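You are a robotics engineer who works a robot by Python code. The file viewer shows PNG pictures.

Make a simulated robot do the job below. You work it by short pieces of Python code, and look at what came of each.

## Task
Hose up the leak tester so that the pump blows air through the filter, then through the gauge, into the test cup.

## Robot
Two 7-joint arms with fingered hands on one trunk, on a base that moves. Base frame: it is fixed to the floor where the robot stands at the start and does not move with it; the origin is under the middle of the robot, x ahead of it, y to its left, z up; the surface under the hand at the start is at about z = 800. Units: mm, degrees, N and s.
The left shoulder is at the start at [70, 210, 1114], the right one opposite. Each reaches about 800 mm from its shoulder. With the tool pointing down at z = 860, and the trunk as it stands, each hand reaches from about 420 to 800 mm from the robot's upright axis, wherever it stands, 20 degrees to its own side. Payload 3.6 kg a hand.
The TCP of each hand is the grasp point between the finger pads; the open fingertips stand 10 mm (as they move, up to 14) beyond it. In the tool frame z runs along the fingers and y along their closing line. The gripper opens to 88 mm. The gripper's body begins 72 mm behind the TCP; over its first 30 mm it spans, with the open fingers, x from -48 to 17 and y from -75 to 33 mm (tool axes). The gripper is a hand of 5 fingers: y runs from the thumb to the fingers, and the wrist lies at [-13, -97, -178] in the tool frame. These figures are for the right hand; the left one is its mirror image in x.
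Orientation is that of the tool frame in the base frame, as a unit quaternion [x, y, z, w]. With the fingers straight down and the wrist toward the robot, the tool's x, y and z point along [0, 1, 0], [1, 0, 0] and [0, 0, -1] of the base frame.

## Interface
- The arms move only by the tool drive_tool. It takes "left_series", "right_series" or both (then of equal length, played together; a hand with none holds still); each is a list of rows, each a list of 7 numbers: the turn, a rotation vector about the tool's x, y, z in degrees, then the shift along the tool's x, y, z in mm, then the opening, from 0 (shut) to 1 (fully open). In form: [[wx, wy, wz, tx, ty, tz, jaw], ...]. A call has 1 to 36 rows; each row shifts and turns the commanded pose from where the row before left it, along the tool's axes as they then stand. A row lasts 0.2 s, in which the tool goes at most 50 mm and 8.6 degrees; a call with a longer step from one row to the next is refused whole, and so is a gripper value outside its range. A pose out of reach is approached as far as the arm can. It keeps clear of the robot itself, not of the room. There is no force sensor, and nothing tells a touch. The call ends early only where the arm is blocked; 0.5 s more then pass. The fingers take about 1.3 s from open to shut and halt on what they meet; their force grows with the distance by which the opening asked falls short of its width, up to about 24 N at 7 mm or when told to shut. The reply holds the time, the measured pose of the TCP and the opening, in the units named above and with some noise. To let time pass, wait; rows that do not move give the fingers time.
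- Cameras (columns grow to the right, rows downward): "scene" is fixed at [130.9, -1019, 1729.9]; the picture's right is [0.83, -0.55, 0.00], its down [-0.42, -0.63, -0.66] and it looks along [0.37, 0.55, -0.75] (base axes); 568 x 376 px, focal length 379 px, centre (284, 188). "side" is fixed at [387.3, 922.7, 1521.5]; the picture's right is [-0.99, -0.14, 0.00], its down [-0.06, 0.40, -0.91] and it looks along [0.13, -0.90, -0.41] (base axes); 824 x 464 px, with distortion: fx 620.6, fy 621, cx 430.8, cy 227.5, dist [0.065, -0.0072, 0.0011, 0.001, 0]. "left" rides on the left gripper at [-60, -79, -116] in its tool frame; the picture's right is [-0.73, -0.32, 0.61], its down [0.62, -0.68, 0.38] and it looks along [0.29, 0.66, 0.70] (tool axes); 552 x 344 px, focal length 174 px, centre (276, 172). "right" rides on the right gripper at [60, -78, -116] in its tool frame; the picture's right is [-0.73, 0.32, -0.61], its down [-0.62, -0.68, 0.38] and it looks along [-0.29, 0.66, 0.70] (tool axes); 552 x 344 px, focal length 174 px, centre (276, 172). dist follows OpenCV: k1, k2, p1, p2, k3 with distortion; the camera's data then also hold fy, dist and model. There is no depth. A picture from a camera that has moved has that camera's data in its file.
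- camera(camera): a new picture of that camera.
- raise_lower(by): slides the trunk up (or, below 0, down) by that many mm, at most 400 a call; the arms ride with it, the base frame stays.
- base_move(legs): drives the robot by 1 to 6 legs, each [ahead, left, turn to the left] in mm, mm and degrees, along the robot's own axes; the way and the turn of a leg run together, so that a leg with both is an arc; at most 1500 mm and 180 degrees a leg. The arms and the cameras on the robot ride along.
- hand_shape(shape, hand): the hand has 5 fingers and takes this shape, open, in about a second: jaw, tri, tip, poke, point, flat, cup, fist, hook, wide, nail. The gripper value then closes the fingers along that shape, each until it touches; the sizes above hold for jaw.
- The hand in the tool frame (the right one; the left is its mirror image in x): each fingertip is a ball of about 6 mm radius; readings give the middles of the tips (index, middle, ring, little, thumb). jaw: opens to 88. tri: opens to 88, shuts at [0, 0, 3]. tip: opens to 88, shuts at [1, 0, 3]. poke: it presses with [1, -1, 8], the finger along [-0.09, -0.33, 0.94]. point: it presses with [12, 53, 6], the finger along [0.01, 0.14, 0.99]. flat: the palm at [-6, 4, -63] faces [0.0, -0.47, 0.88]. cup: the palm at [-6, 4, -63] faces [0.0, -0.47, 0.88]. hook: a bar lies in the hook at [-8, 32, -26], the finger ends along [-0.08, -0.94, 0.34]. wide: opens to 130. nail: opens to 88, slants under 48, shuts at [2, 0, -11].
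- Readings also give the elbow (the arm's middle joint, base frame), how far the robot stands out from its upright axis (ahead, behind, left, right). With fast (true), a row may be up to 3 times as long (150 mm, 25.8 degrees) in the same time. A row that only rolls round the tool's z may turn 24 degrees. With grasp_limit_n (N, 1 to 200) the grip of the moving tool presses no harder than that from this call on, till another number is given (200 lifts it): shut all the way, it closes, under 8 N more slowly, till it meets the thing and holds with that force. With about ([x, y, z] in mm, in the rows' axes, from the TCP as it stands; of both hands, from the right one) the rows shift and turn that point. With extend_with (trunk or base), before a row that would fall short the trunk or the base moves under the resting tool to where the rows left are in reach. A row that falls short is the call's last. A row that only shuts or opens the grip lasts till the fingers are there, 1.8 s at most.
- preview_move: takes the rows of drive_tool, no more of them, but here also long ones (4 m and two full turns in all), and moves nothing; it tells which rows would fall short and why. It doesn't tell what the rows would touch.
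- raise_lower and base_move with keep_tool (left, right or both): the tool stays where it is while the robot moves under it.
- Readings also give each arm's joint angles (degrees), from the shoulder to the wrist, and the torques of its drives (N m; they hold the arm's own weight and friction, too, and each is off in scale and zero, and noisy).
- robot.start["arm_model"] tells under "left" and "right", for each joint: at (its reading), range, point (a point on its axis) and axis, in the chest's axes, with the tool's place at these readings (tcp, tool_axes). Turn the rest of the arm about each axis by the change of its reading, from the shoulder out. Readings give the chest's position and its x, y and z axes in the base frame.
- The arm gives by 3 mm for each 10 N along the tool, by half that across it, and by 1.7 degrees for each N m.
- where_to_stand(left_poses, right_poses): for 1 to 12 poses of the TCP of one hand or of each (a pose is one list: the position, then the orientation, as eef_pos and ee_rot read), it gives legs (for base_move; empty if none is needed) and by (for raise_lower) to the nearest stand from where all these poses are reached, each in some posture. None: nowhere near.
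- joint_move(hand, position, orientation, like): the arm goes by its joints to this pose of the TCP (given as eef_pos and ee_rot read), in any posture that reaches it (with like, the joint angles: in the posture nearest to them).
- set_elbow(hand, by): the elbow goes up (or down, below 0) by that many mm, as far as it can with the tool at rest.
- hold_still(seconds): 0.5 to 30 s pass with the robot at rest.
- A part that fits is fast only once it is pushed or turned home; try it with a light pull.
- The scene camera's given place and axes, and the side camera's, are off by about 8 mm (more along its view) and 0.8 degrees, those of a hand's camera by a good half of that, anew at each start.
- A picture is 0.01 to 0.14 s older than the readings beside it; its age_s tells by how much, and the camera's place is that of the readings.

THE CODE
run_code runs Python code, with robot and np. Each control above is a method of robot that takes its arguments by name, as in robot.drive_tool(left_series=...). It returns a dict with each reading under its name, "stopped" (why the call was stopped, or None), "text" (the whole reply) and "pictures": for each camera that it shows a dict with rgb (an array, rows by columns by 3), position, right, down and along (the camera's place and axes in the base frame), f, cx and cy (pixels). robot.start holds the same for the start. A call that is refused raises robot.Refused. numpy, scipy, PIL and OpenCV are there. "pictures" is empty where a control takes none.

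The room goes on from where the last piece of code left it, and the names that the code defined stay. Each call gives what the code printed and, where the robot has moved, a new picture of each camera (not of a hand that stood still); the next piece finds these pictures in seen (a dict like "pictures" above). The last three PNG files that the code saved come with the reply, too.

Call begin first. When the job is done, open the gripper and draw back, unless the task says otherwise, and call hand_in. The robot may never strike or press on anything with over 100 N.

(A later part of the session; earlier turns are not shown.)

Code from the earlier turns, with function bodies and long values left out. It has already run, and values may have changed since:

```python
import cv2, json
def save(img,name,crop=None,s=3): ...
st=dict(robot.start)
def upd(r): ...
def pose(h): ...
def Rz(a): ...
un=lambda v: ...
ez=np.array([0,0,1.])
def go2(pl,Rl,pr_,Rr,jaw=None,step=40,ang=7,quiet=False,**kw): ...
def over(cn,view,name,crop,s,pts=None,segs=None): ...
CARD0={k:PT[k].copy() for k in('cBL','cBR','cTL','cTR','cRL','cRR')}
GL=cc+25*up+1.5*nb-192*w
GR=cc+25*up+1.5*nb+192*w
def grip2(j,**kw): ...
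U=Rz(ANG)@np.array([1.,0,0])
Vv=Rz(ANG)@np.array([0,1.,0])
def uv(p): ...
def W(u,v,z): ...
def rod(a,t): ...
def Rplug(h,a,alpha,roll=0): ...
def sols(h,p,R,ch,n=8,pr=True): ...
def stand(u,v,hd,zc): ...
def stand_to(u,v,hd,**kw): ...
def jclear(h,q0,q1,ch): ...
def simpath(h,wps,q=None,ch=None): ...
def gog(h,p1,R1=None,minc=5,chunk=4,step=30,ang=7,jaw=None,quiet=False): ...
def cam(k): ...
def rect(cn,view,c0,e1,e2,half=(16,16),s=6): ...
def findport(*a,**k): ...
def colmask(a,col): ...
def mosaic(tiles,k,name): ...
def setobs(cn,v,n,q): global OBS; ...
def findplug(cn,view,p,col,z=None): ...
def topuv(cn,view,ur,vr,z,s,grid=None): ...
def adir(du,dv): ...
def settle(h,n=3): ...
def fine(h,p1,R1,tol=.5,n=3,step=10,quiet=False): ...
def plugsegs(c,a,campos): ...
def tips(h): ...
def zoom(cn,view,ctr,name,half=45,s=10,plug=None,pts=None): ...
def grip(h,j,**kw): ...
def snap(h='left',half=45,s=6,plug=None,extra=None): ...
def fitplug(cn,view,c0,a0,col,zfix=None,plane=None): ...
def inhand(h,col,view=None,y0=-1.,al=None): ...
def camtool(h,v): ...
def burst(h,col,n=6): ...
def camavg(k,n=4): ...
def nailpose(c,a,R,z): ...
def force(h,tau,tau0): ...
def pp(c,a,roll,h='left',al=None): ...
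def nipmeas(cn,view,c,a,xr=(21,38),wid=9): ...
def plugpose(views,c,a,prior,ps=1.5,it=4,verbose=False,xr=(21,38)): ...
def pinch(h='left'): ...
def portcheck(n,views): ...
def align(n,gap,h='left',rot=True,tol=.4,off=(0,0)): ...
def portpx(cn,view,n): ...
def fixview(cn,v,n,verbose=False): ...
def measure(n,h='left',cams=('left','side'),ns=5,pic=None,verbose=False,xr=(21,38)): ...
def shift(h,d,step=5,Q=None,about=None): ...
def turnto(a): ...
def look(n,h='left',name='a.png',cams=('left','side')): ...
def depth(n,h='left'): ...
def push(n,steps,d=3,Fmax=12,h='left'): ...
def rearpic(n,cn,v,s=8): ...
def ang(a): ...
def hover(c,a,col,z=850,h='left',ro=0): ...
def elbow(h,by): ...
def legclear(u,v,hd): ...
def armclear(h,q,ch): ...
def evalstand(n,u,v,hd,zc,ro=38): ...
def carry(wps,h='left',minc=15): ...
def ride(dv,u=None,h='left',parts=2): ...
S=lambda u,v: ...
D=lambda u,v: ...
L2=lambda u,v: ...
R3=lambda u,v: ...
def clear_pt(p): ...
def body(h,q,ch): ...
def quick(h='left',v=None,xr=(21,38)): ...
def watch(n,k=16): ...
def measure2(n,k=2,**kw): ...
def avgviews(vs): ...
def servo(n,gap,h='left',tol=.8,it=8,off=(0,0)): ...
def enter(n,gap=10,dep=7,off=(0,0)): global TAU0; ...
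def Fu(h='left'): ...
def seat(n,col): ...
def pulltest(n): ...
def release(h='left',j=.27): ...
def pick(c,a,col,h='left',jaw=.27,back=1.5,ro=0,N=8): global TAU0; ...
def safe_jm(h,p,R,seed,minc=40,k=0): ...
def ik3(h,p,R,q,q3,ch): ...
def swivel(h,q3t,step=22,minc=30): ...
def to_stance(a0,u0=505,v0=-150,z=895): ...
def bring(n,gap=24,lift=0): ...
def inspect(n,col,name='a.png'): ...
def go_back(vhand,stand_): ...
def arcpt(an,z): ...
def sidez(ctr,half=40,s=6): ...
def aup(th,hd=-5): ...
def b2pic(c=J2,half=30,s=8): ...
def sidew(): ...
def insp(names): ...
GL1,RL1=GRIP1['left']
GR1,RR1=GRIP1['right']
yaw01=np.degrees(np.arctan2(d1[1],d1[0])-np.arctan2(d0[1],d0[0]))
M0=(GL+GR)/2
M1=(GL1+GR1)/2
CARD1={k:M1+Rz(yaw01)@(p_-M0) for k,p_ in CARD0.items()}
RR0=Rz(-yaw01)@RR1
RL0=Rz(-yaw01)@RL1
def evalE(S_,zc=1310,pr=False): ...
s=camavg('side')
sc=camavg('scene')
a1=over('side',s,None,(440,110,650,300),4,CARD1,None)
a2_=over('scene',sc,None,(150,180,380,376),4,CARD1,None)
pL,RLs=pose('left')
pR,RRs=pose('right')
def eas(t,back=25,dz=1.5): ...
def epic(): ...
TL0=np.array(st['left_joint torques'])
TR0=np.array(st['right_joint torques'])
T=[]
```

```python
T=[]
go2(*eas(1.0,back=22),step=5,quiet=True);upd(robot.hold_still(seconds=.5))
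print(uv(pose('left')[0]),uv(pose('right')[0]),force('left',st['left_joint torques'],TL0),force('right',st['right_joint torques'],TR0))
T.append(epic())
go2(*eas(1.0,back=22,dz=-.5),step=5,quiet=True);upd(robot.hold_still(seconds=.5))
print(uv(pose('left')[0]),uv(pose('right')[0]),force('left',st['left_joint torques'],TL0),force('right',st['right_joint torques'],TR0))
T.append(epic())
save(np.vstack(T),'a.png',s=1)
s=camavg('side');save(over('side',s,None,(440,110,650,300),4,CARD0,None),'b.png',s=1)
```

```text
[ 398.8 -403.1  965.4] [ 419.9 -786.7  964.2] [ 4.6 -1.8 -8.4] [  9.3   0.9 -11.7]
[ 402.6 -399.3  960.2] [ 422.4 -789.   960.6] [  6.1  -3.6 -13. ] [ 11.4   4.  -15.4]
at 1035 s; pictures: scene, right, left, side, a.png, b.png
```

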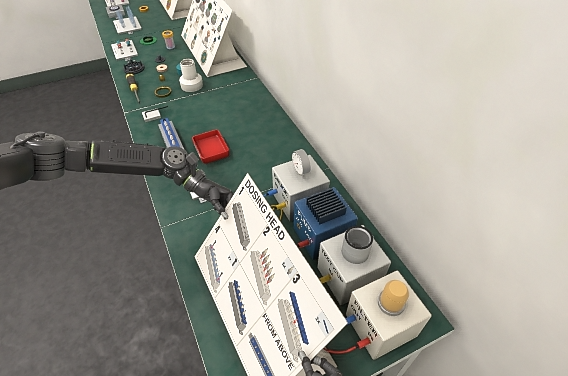

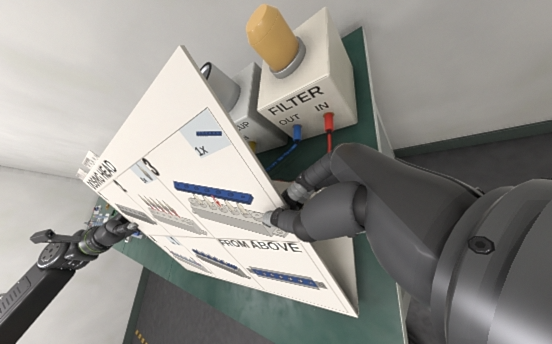

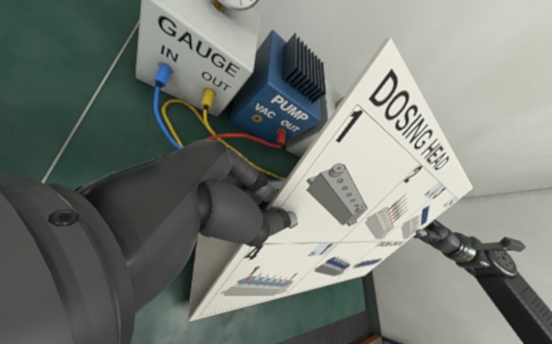

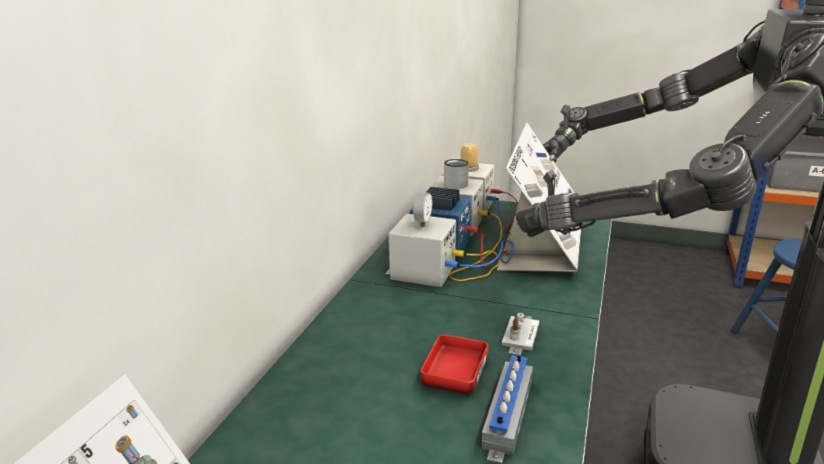

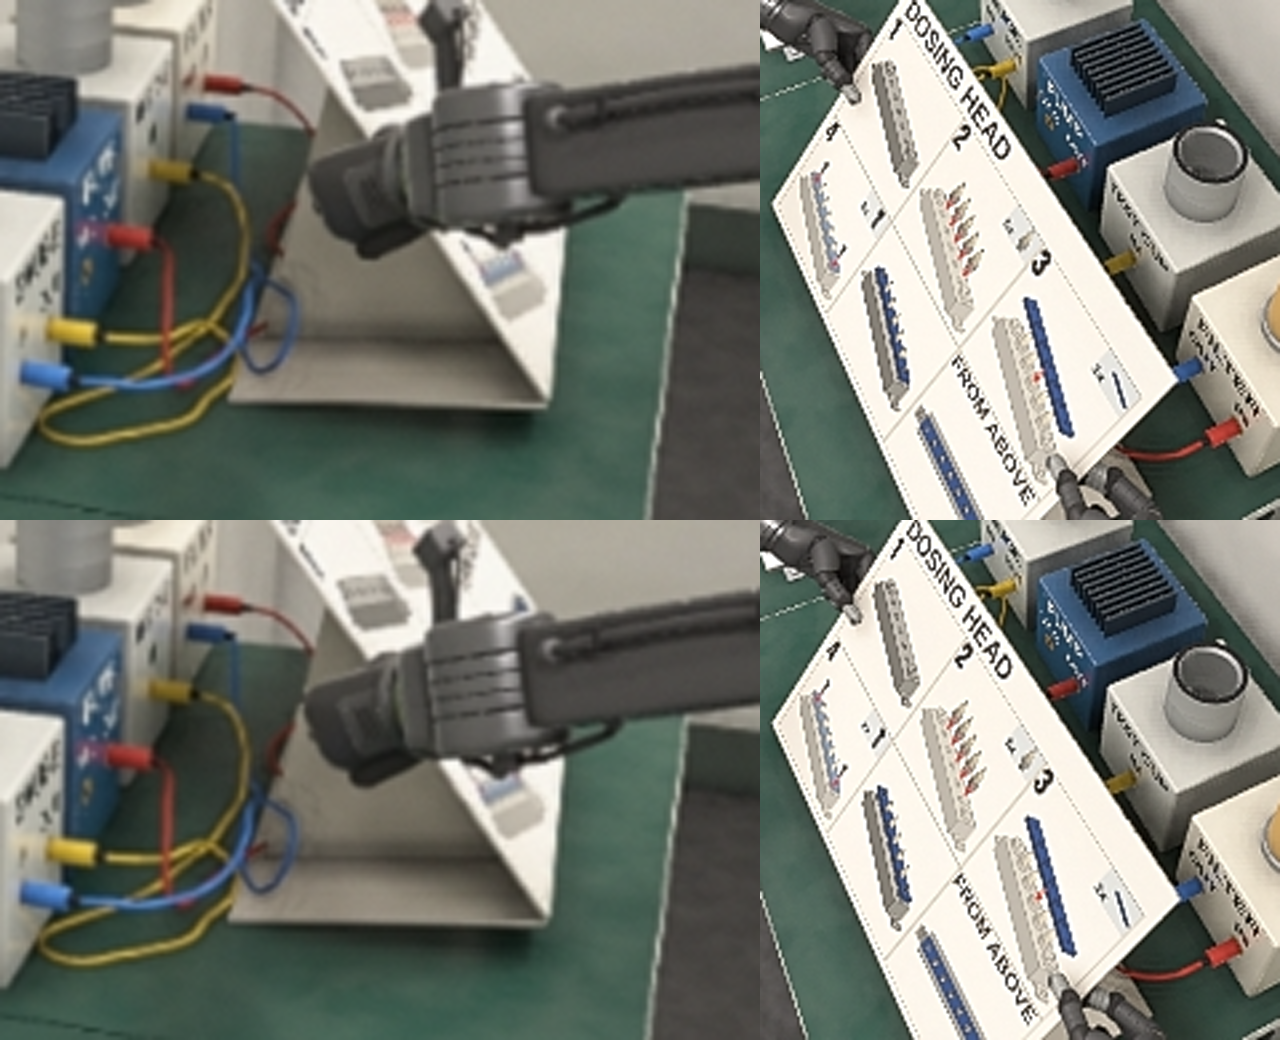

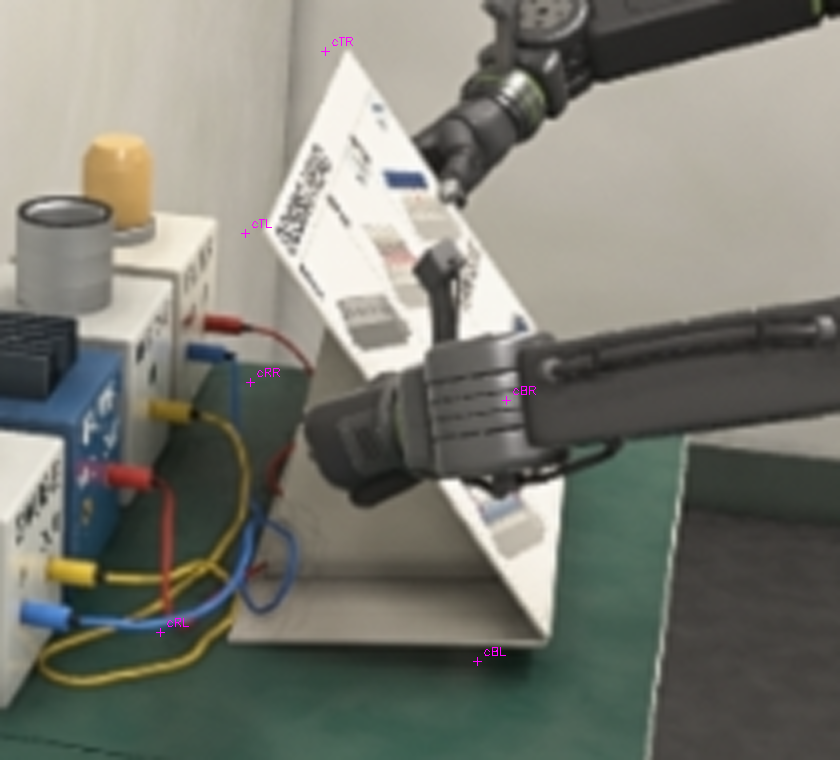

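```python
T=[]
go2(*eas(.9,back=25,dz=5),step=5,quiet=True)
go2(*eas(.82,back=25,dz=1),step=4,quiet=True);upd(robot.hold_still(seconds=.5))
print(uv(pose('left')[0]),uv(pose('right')[0]),force('left',st['left_joint torques'],TL0),force('right',st['right_joint torques'],TR0),st['left_opening'],st['right_opening'])
T.append(epic())
save(np.vstack(T),'a.png',s=1)
s=camavg('side');save(over('side',s,None,(440,110,650,300),4,CARD0,None),'b.png',s=1)
```

```text
[ 385.2 -400.1  954.2] [ 401.9 -787.5  954.6] [  2.3 -10.   -1.8] [0.5 9.7 1.3] 0.0 0.0
at 1038 s; pictures: scene, right, left, side, a.png, b.png
```

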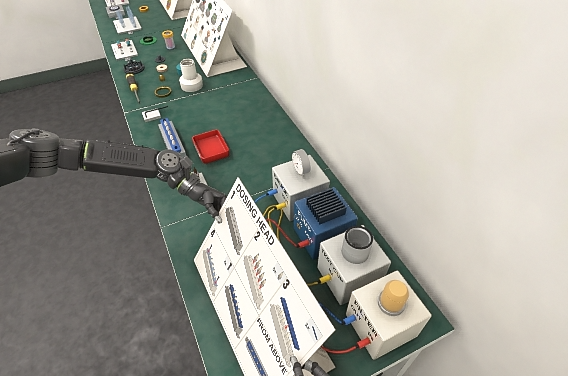

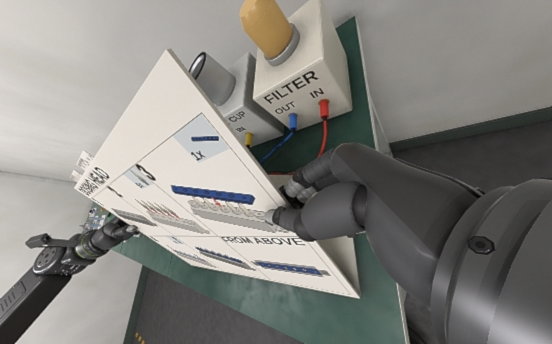

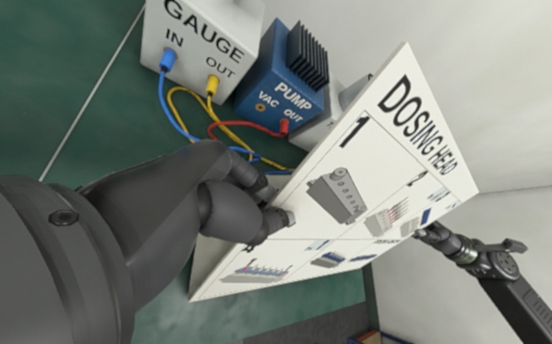

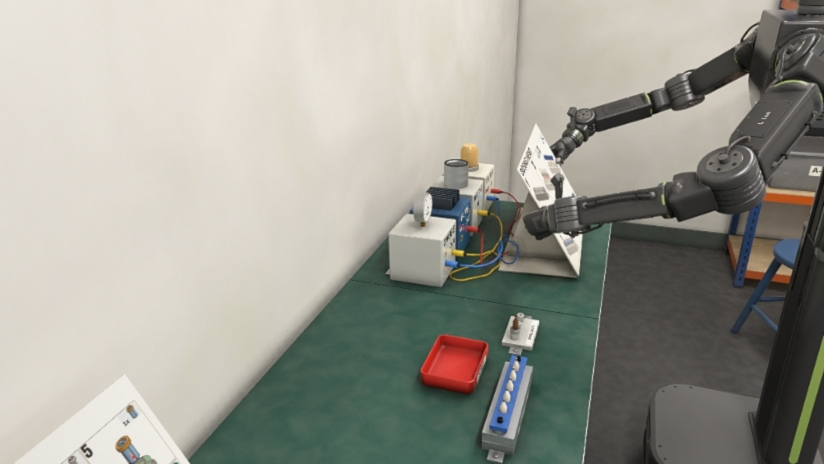

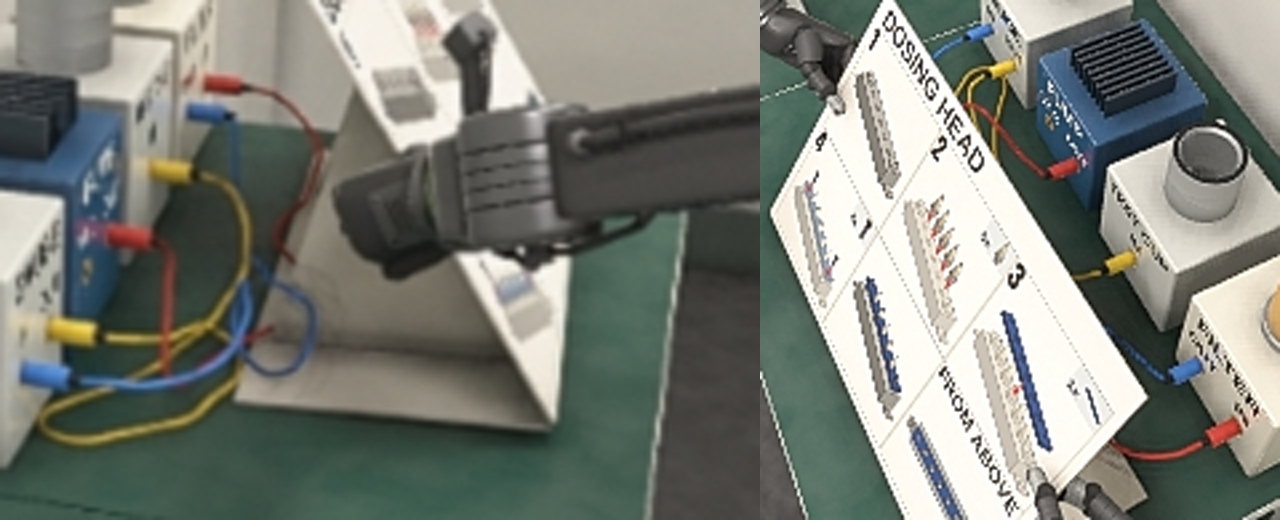

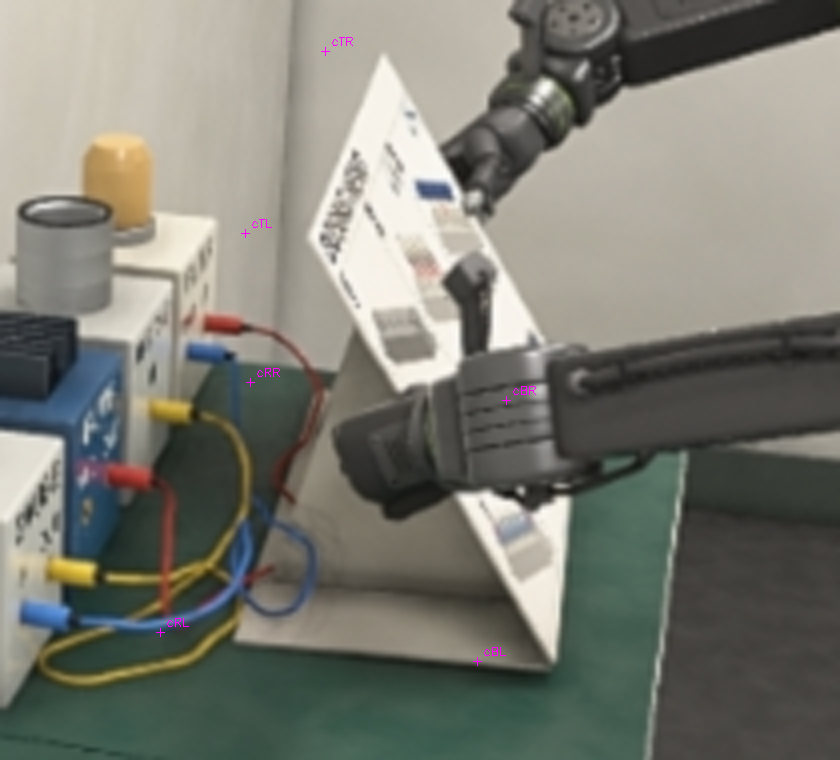

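```python
grip2(.15);grip2(.35);upd(robot.hold_still(seconds=1))
print(uv(pose('left')[0]),uv(pose('right')[0]))
def cardat(du,dv,dyaw):
    Mc=sum(CARD0[k] for k in('cBL','cBR','cRL','cRR'))/4
    return {k:Mc+Rz(dyaw)@(p_-Mc)+du*U+dv*Vv for k,p_ in CARD0.items()}
s=camavg('side');sc=camavg('scene')
C2=cardat(-47,0,-.7)
save(over('side',s,None,(440,110,650,300),5,C2,None),'a.png',s=1);save(over('scene',sc,None,(180,165,390,376),5,C2,None),'b.png',s=1)
```

```text
[ 383.1 -403.8  953.8] [ 401.1 -783.4  954.7]
at 1041 s; pictures: scene, right, left, side, a.png, b.png
```

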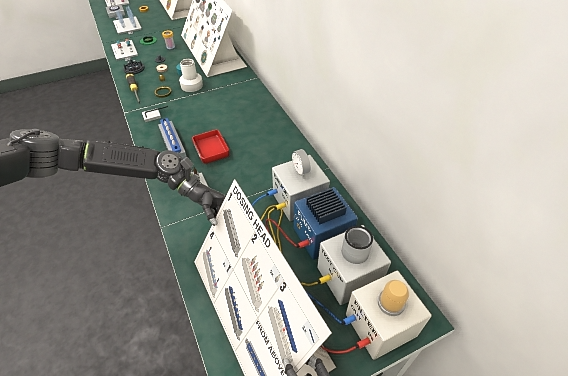

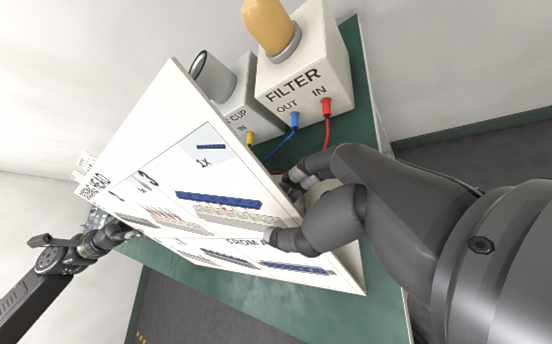

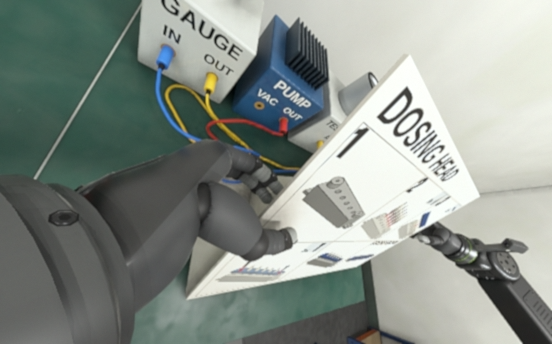

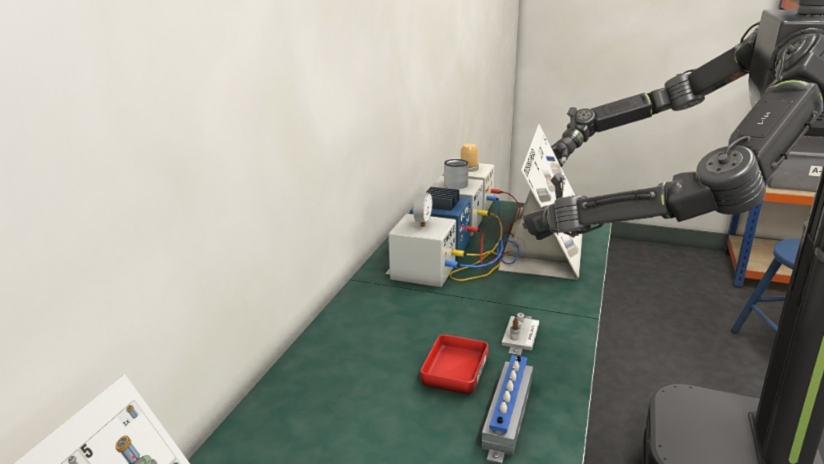

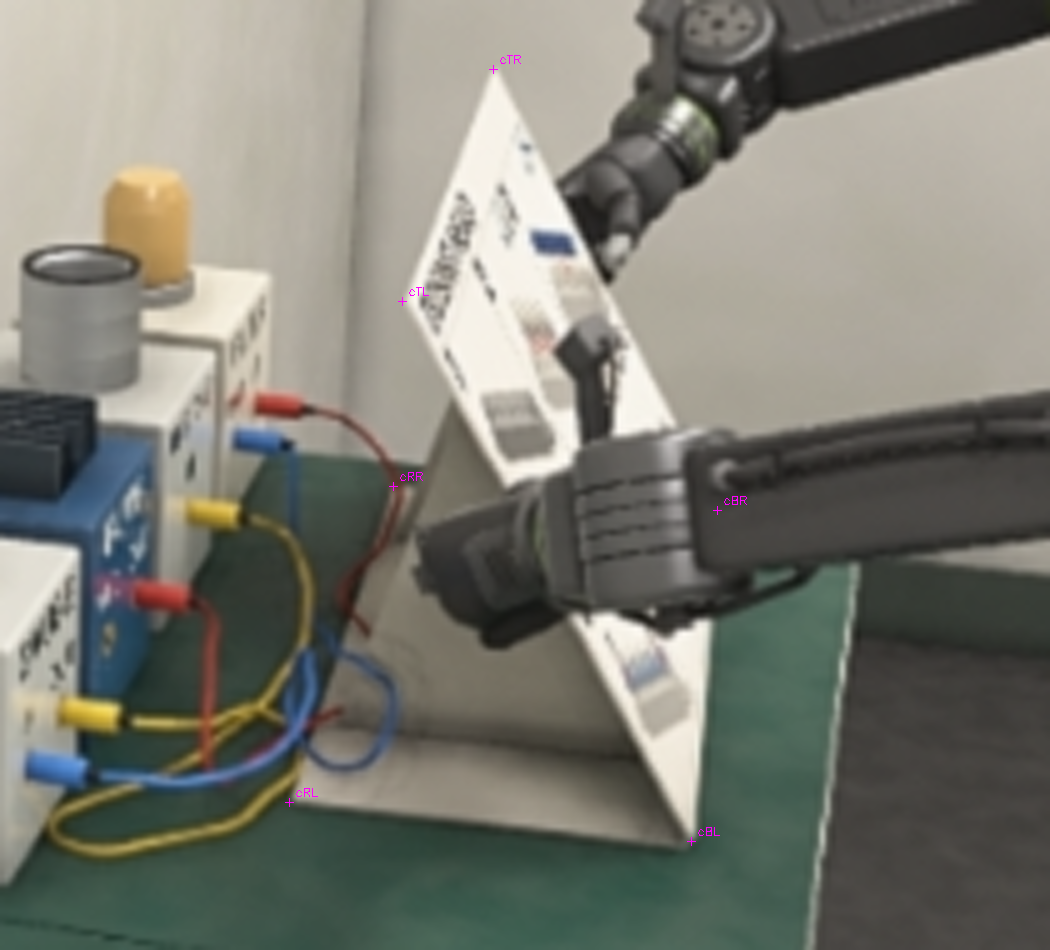

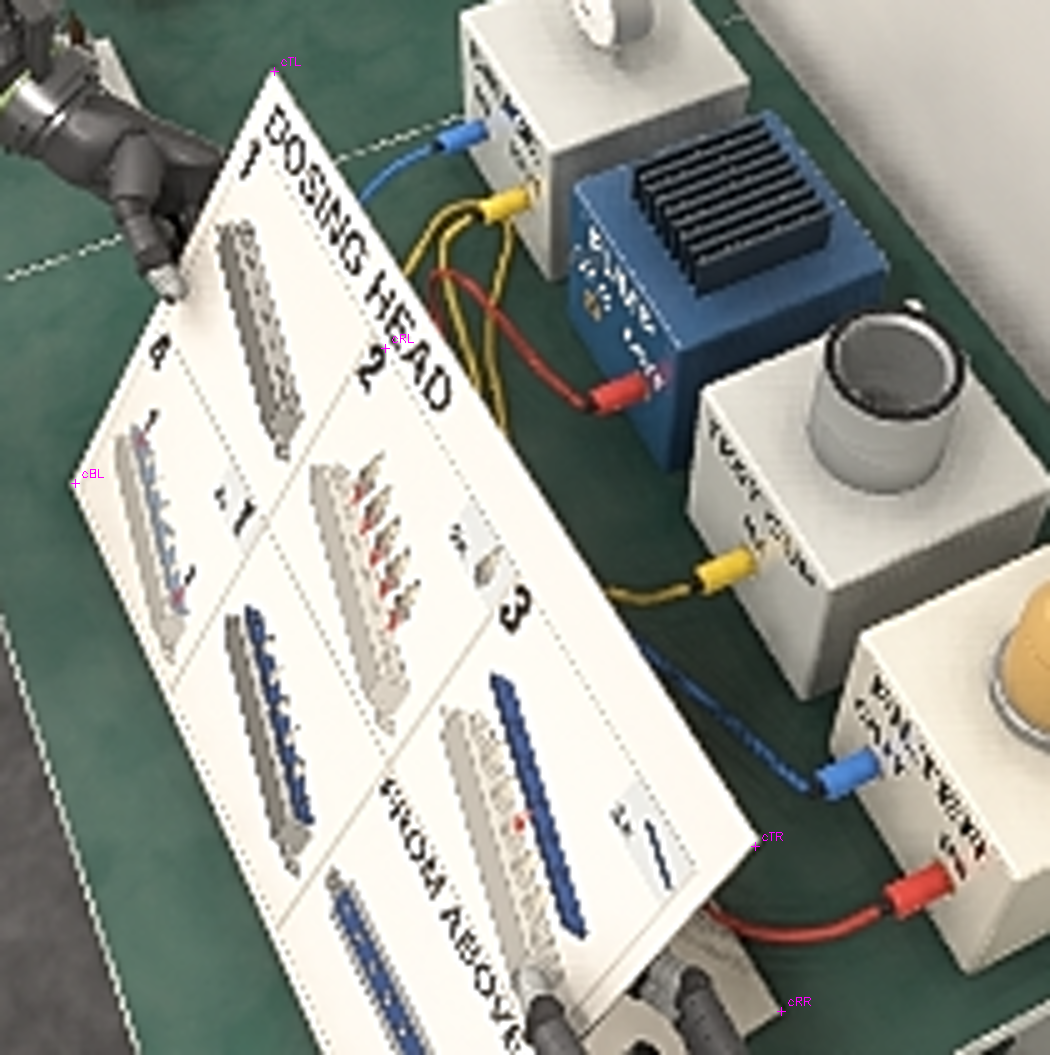

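```python
Mc=sum(CARD0[k] for k in('cBL','cBR','cRL','cRR'))/4
def gpose(du,dyaw,dz=0,pitch=0):
    Q=Rz(dyaw);f=lambda p_:Mc+Q@(p_-Mc)+du*U+dz*ez
    pl,pr=f(GL),f(GR);Qp=rod(un(pl-pr),np.radians(-pitch))
    return pl,Qp@Q@RL0,pr,Qp@Q@RR0
print('pitch check (top goes toward robot => u<0):',uv(rod(Vv,np.radians(-10))@ez*100))
go2(*gpose(-47,-.7,1),step=5,quiet=True);go2(*gpose(-47,-.7,1),step=5,quiet=True)
grip2(.15);grip2(0.);upd(robot.hold_still(seconds=1))
TL0=np.array(st['left_joint torques']);TR0=np.array(st['right_joint torques'])
def rep():
    FL,FR=force('left',st['left_joint torques'],TL0),force('right',st['right_joint torques'],TR0)
    print(uv(pose('left')[0]),uv(pose('right')[0]),FL,FR);return FL+FR
rep();T=[]
for du in(-47,-43,-39,-35):
    go2(*gpose(du,-.7,3.5,.4),step=3,quiet=True);upd(robot.hold_still(seconds=.5));F=rep()
    if F[2]<-4 or F[0]>5: print('load rising');break
T.append(epic());save(np.vstack(T),'a.png',s=1)
```

```text
pitch check (top goes toward robot => u<0): [-17.4  -0.   98.5]
[ 377.4 -404.3  955.6] [ 395.  -783.7  957.7] [0. 0. 0.] [0. 0. 0.]
[ 377.7 -403.3  959.6] [ 397.7 -784.1  960.1] [-0.7  4.   0.7] [ 0.6 -3.3 -0.2]
[ 380.9 -402.8  959.2] [ 401.3 -784.4  960.8] [-1.   7.   0.9] [ 3.6 -6.6 -4.1]
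[ 387.6 -400.1  958.4] [ 403.6 -784.9  959.2] [-1.2  7.8  1.2] [ 4.4 -7.2 -5.2]
load rising
at 1052 s; pictures: scene, right, left, side, a.png
```

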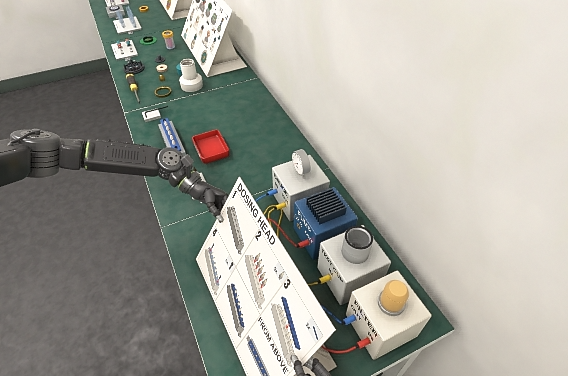

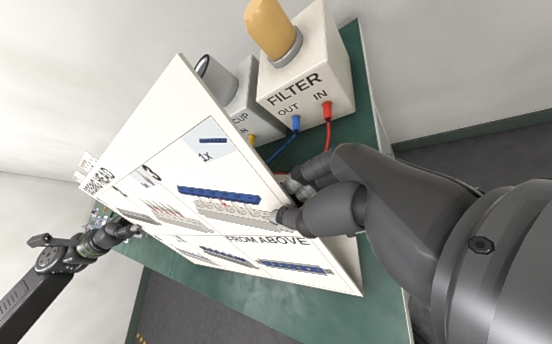

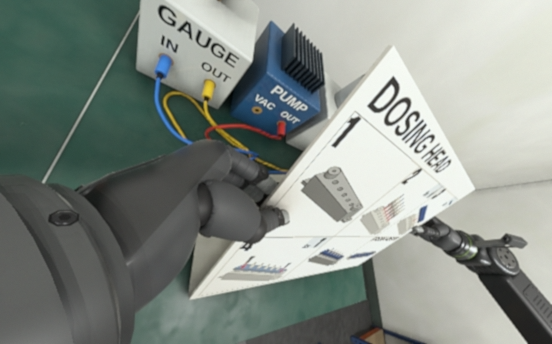

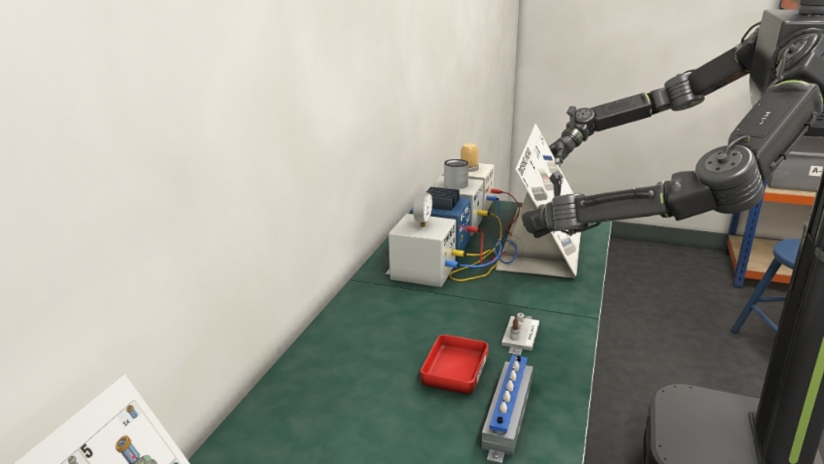

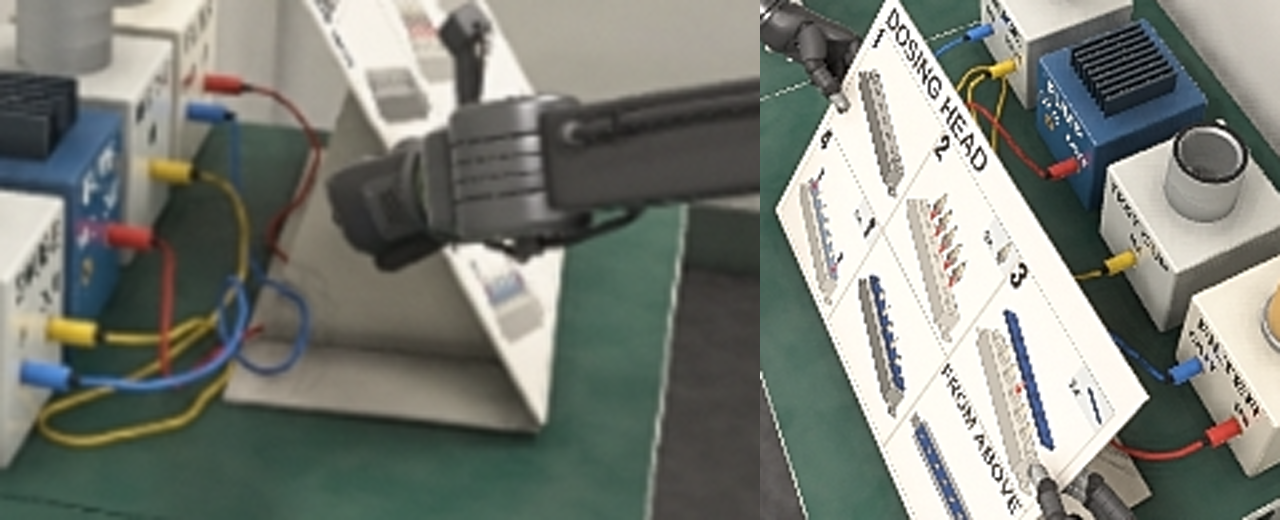

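```python
def gp2(du,dyaw,dzl,dzr,pitch=0,sq=1.2):
    pl,Rl,pr,Rr=gpose(du,dyaw,0,pitch);w=un(pl-pr)
    return pl-sq*w+dzl*ez,Rl,pr+sq*w+dzr*ez,Rr
T=[]
for du,dy in((-39,-.7),(-35,-.6),(-31,-.5),(-27,-.4),(-23,-.3)):
    go2(*gp2(du,dy,3.5,8,.4),step=3,quiet=True);upd(robot.hold_still(seconds=.5));F=rep()
    if F[2]<-4.5 or F[0]>5: print('load rising');break
T.append(epic());save(np.vstack(T),'a.png',s=1)
```

```text
[ 387.3 -402.3  960.3] [ 407.2 -784.6  960.3] [-1.2  5.   0.7] [ 1.1 -3.7  0.9]
[ 389.1 -401.7  959.3] [ 408.1 -786.4  964.3] [-0.2  3.7 -0.6] [ 0.3 -2.6  1.4]
[ 393.2 -403.1  960. ] [ 414.  -785.1  963.1] [ 1.6  0.1 -2.7] [0.5 1.1 1.4]
[ 395.6 -401.7  958.7] [ 418.2 -784.2  965.5] [ 2.  -0.3 -3.4] [0.1 1.2 1.9]
[ 402.2 -402.8  961.6] [ 423.2 -784.6  964.2] [ 2.4 -2.4 -3.5] [-0.1  2.7  1.7]
at 1060 s; pictures: scene, right, left, side, a.png
```

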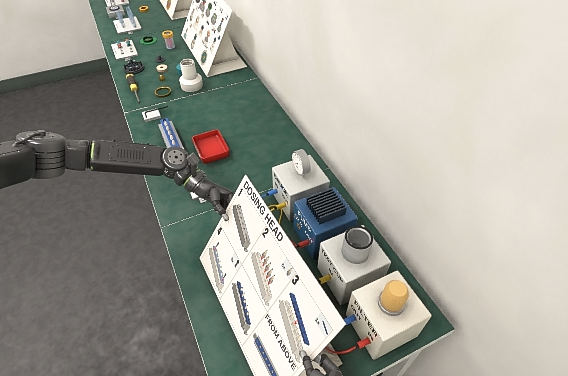

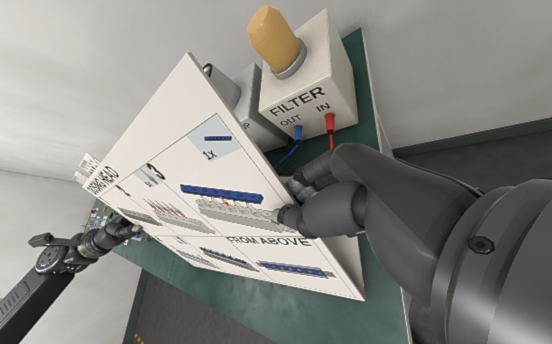

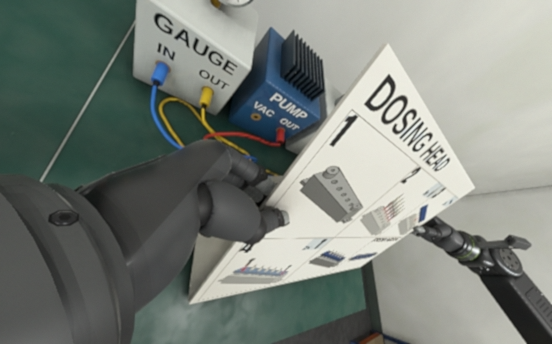

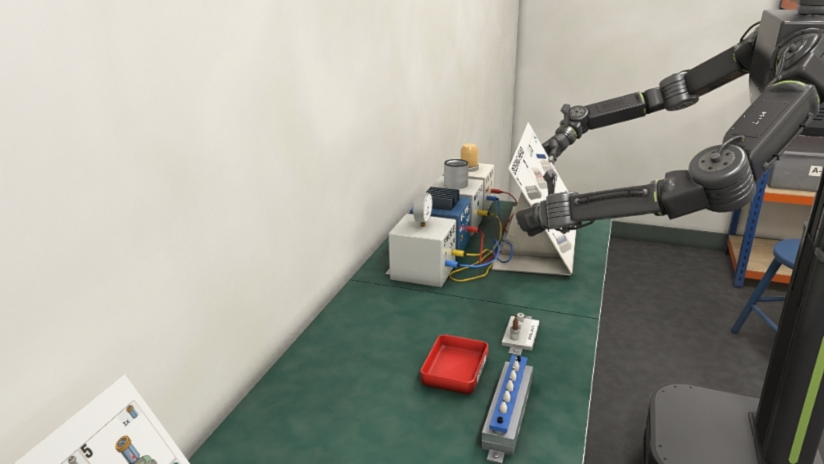

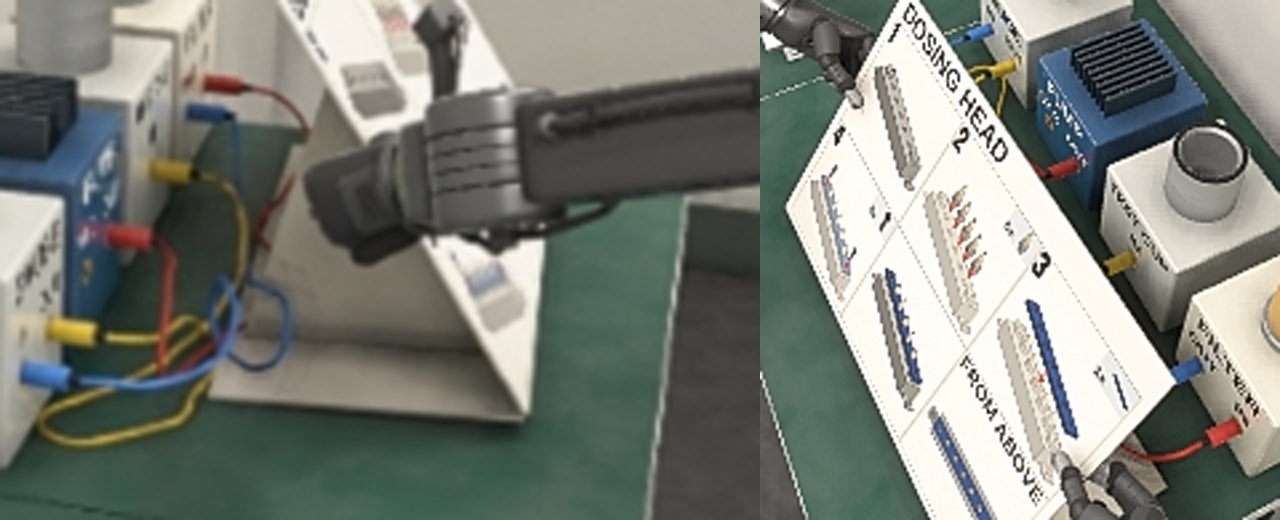

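```python
go2(*gp2(-26,-.4,2,3,.4),step=3,quiet=True);upd(robot.hold_still(seconds=.5));rep()
grip2(.12);grip2(.5);upd(robot.hold_still(seconds=1));rep()
s=camavg('side');sc=camavg('scene')
C2=cardat(-28,0,-.3)
save(over('side',s,None,(440,110,650,300),5,C2,None),'a.png',s=1);save(over('scene',sc,None,(180,165,390,376),5,C2,None),'b.png',s=1)
```

```text
[ 395.9 -403.5  956.8] [ 417.  -785.   959.7] [ 2.9 -1.9 -4.1] [ 1.2  5.3 -0.6]
[ 397.1 -402.5  955.5] [ 417.6 -782.6  957.9] [ 0.2 -1.3 -1.1] [ 0.2  1.5 -0.1]
at 1065 s; pictures: scene, right, left, side, a.png, b.png
```

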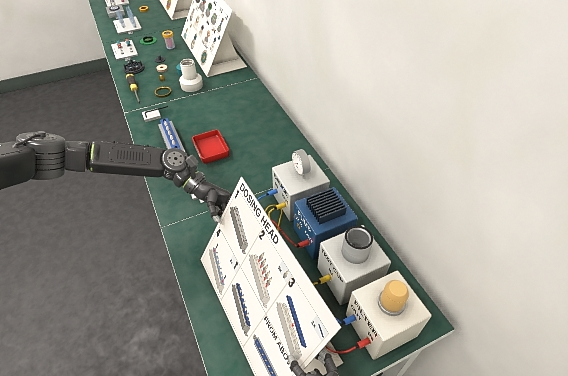

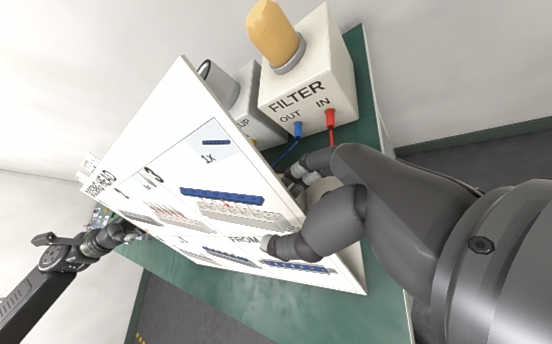

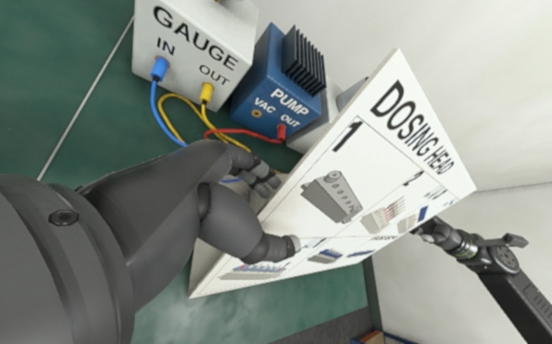

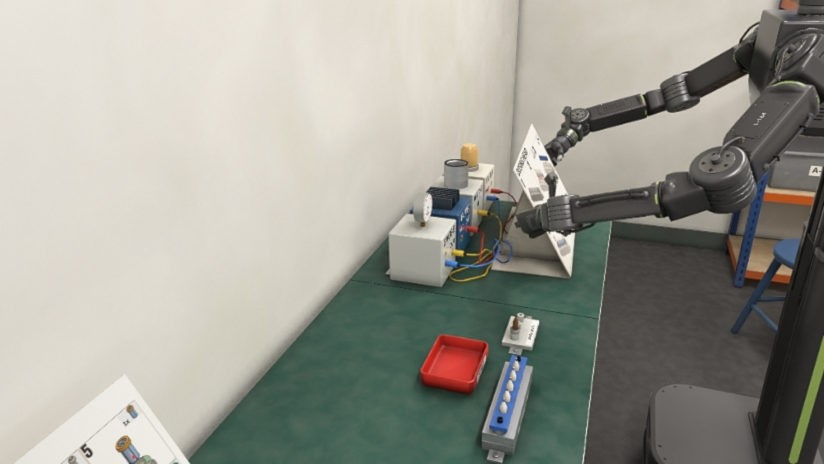

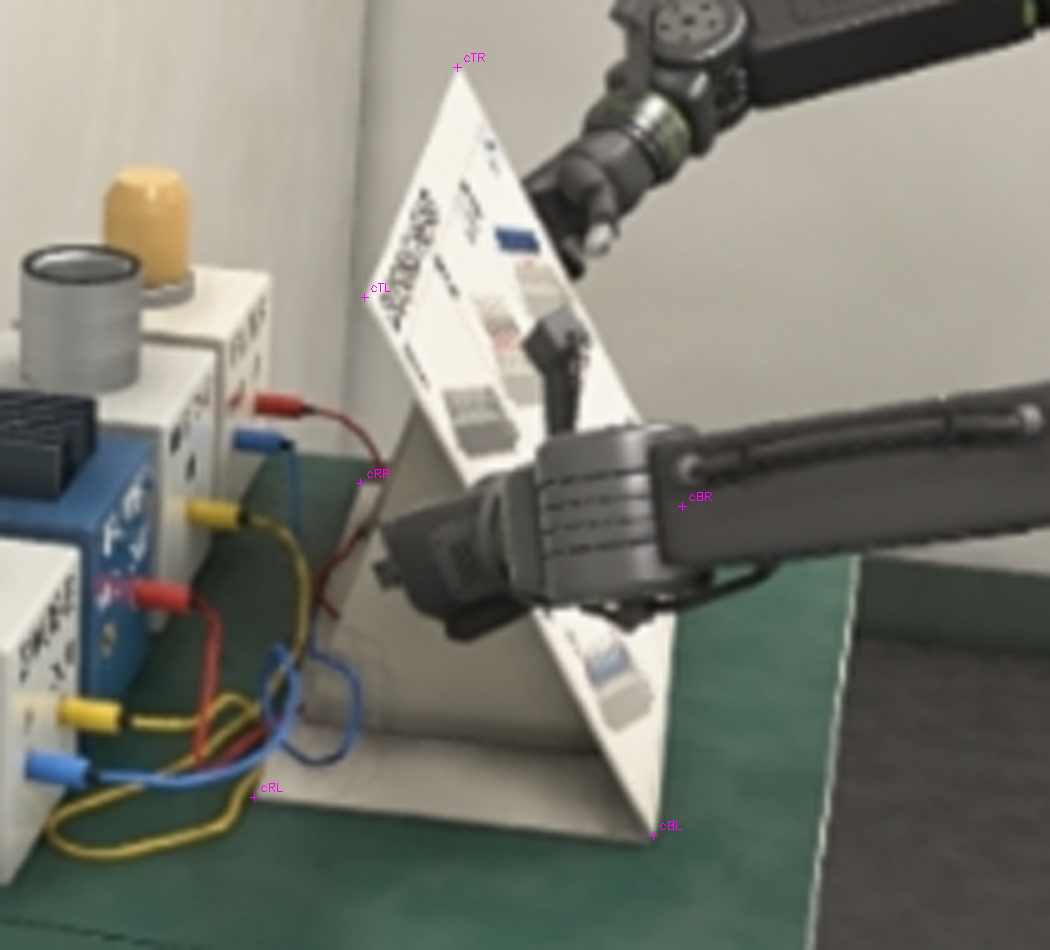

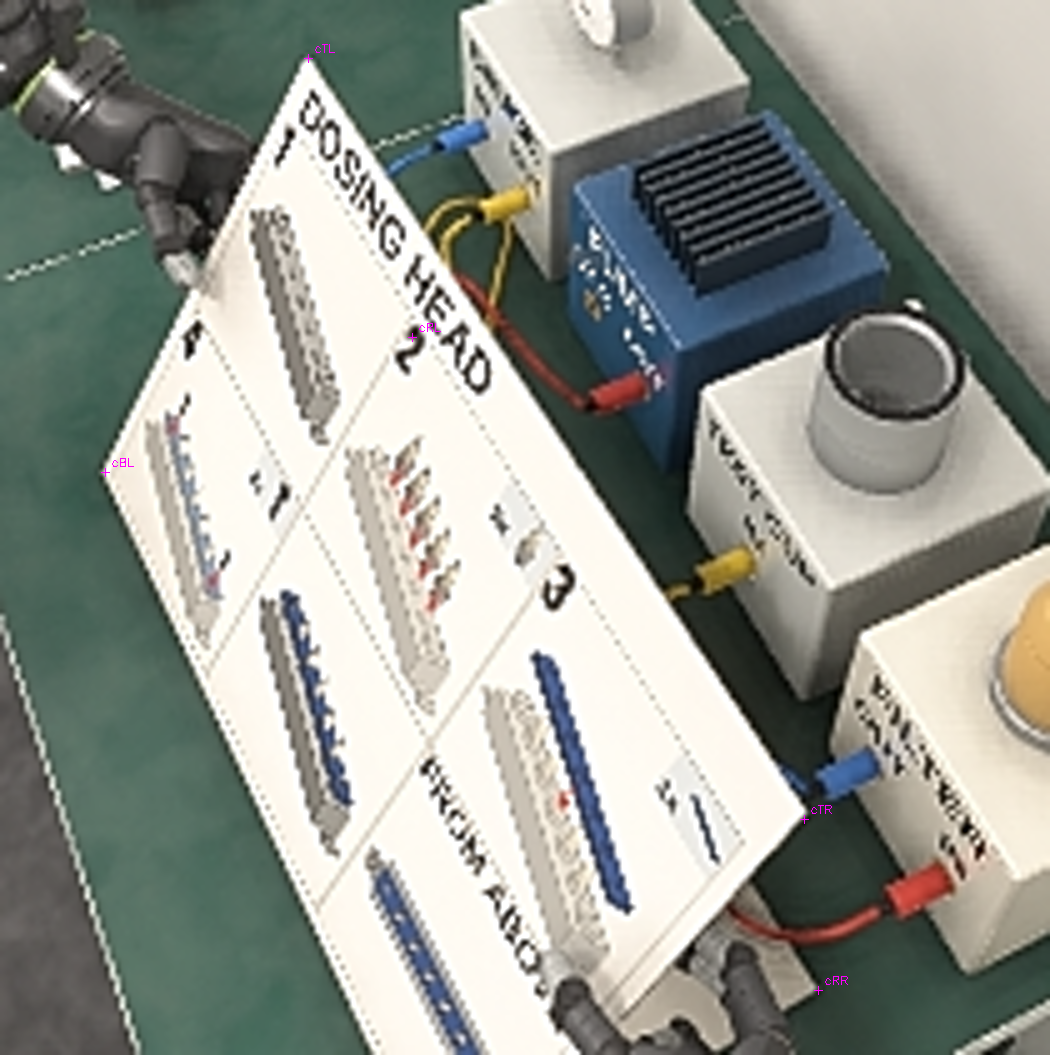

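```python
pl,Rl=pose('left');pr,Rr=pose('right');w=un((pl-pr)*[1,1,0])
print(simpath('left',[(pl+75*w,Rl),(pl+75*w+230*ez-40*U,Rl)]),simpath('right',[(pr-75*w,Rr),(pr-75*w+230*ez-40*U,Rr)]))
go2(pl+75*w,Rl,pr-75*w,Rr,step=12,quiet=True)
print(uv(pose('left')[0]),uv(pose('right')[0]))
go2(pl+80*w+230*ez-40*U,Rl,pr-80*w+230*ez-40*U,Rr,step=25)
```

```text
{'q': [48.0, 78.0, -48.0, 94.0, 134.0, -52.0, 43.0], 'clear': (93, 'palm', 'card'), 'margin': 27, 'err': np.float64(0.0)} {'q': [57.0, 63.0, -52.0, 87.0, 125.0, -57.0, 48.0], 'clear': (89, 'palm', 'card'), 'margin': 21, 'err': np.float64(0.1)}
[ 394.1 -327.4  956.1] [ 422.8 -857.7  957.7]
left p [ 298.4 -375.1 1183.7] x [-0.45, 0.31, -0.84] z [-0.22, -0.95, -0.23] open 44.0 q [48.2, 78.8, -49.4, 93.5, 135.1, -51.7, 42.1] elbow [-38.2, -111.0, 1270.5] stop None
right p [ 246.3 -912.5 1188.5] x [0.51, 0.21, 0.84] z [-0.03, 0.97, -0.22] open 43.2 q [58.3, 63.5, -53.4, 86.7, 125.8, -57.5, 47.5] elbow [-134.2, -1092.2, 1241.1] stop None
at 1070 s; pictures: scene, right, left, side
```

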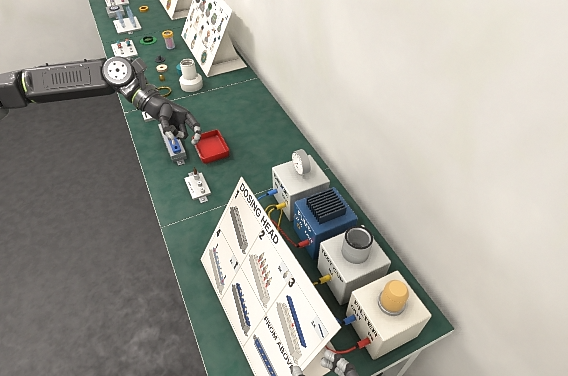

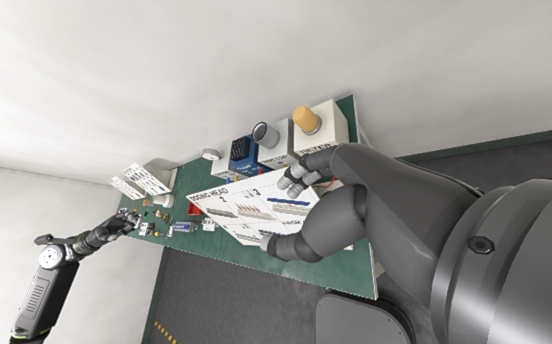

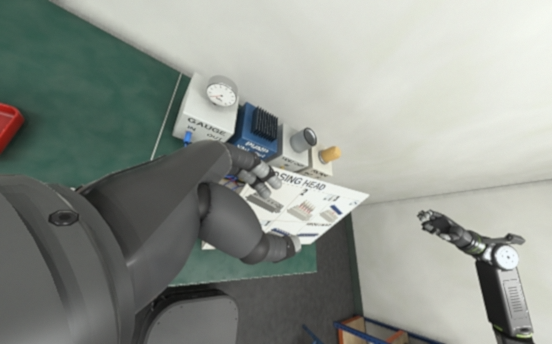

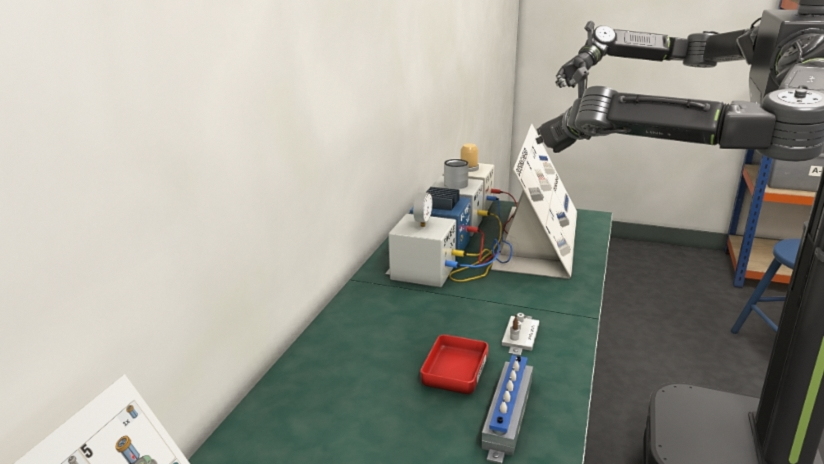

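```python
pl,Rl=pose('left');pr,Rr=pose('right')
tl,tr=W(560,-335,1150),W(565,-850,1150)
print(simpath('left',[(tl,Rl)]),simpath('right',[(tr,Rr)]))
stand_to(-110,-620,0)
pl,Rl=pose('left');pr,Rr=pose('right')
o1,o2=simpath('left',[(tl,Rl)]),simpath('right',[(tr,Rr)]);print(o1,o2)
if o1['err']<2 and o2['err']<2:
    go2(tl,Rl,tr,Rr,step=25,quiet=True);upd(robot.hold_still(seconds=1))
vl,vr=camavg('left',3),camavg('right',3)
save(vl['rgb'],'a.png',crop=(130,20,420,300),s=4);save(vr['rgb'],'b.png',crop=(130,20,420,300),s=4)
```

```text
{'q': [73.0, 33.0, -48.0, 25.0, 114.0, -69.0, 27.0], 'clear': (135, 'knuckle', 'card'), 'margin': 2, 'err': np.float64(28.8)} {'q': [73.0, 27.0, -47.0, 28.0, 111.0, -70.0, 29.0], 'clear': (137, 'knuckle', 'card'), 'margin': 7, 'err': np.float64(37.9)}
base [-201.  -596.5   -8.9] None
stand [-106.8 -620.3    0. ] -0.1
{'q': [67.0, 43.0, -53.0, 44.0, 121.0, -67.0, 33.0], 'clear': (118, 'knuckle', 'tops'), 'margin': 14, 'err': np.float64(0.1)} {'q': [71.0, 35.0, -56.0, 36.0, 122.0, -72.0, 29.0], 'clear': (166, 'knuckle', 'card'), 'margin': 9, 'err': np.float64(0.1)}
at 1075 s; pictures: scene, right, left, side, a.png, b.png
```

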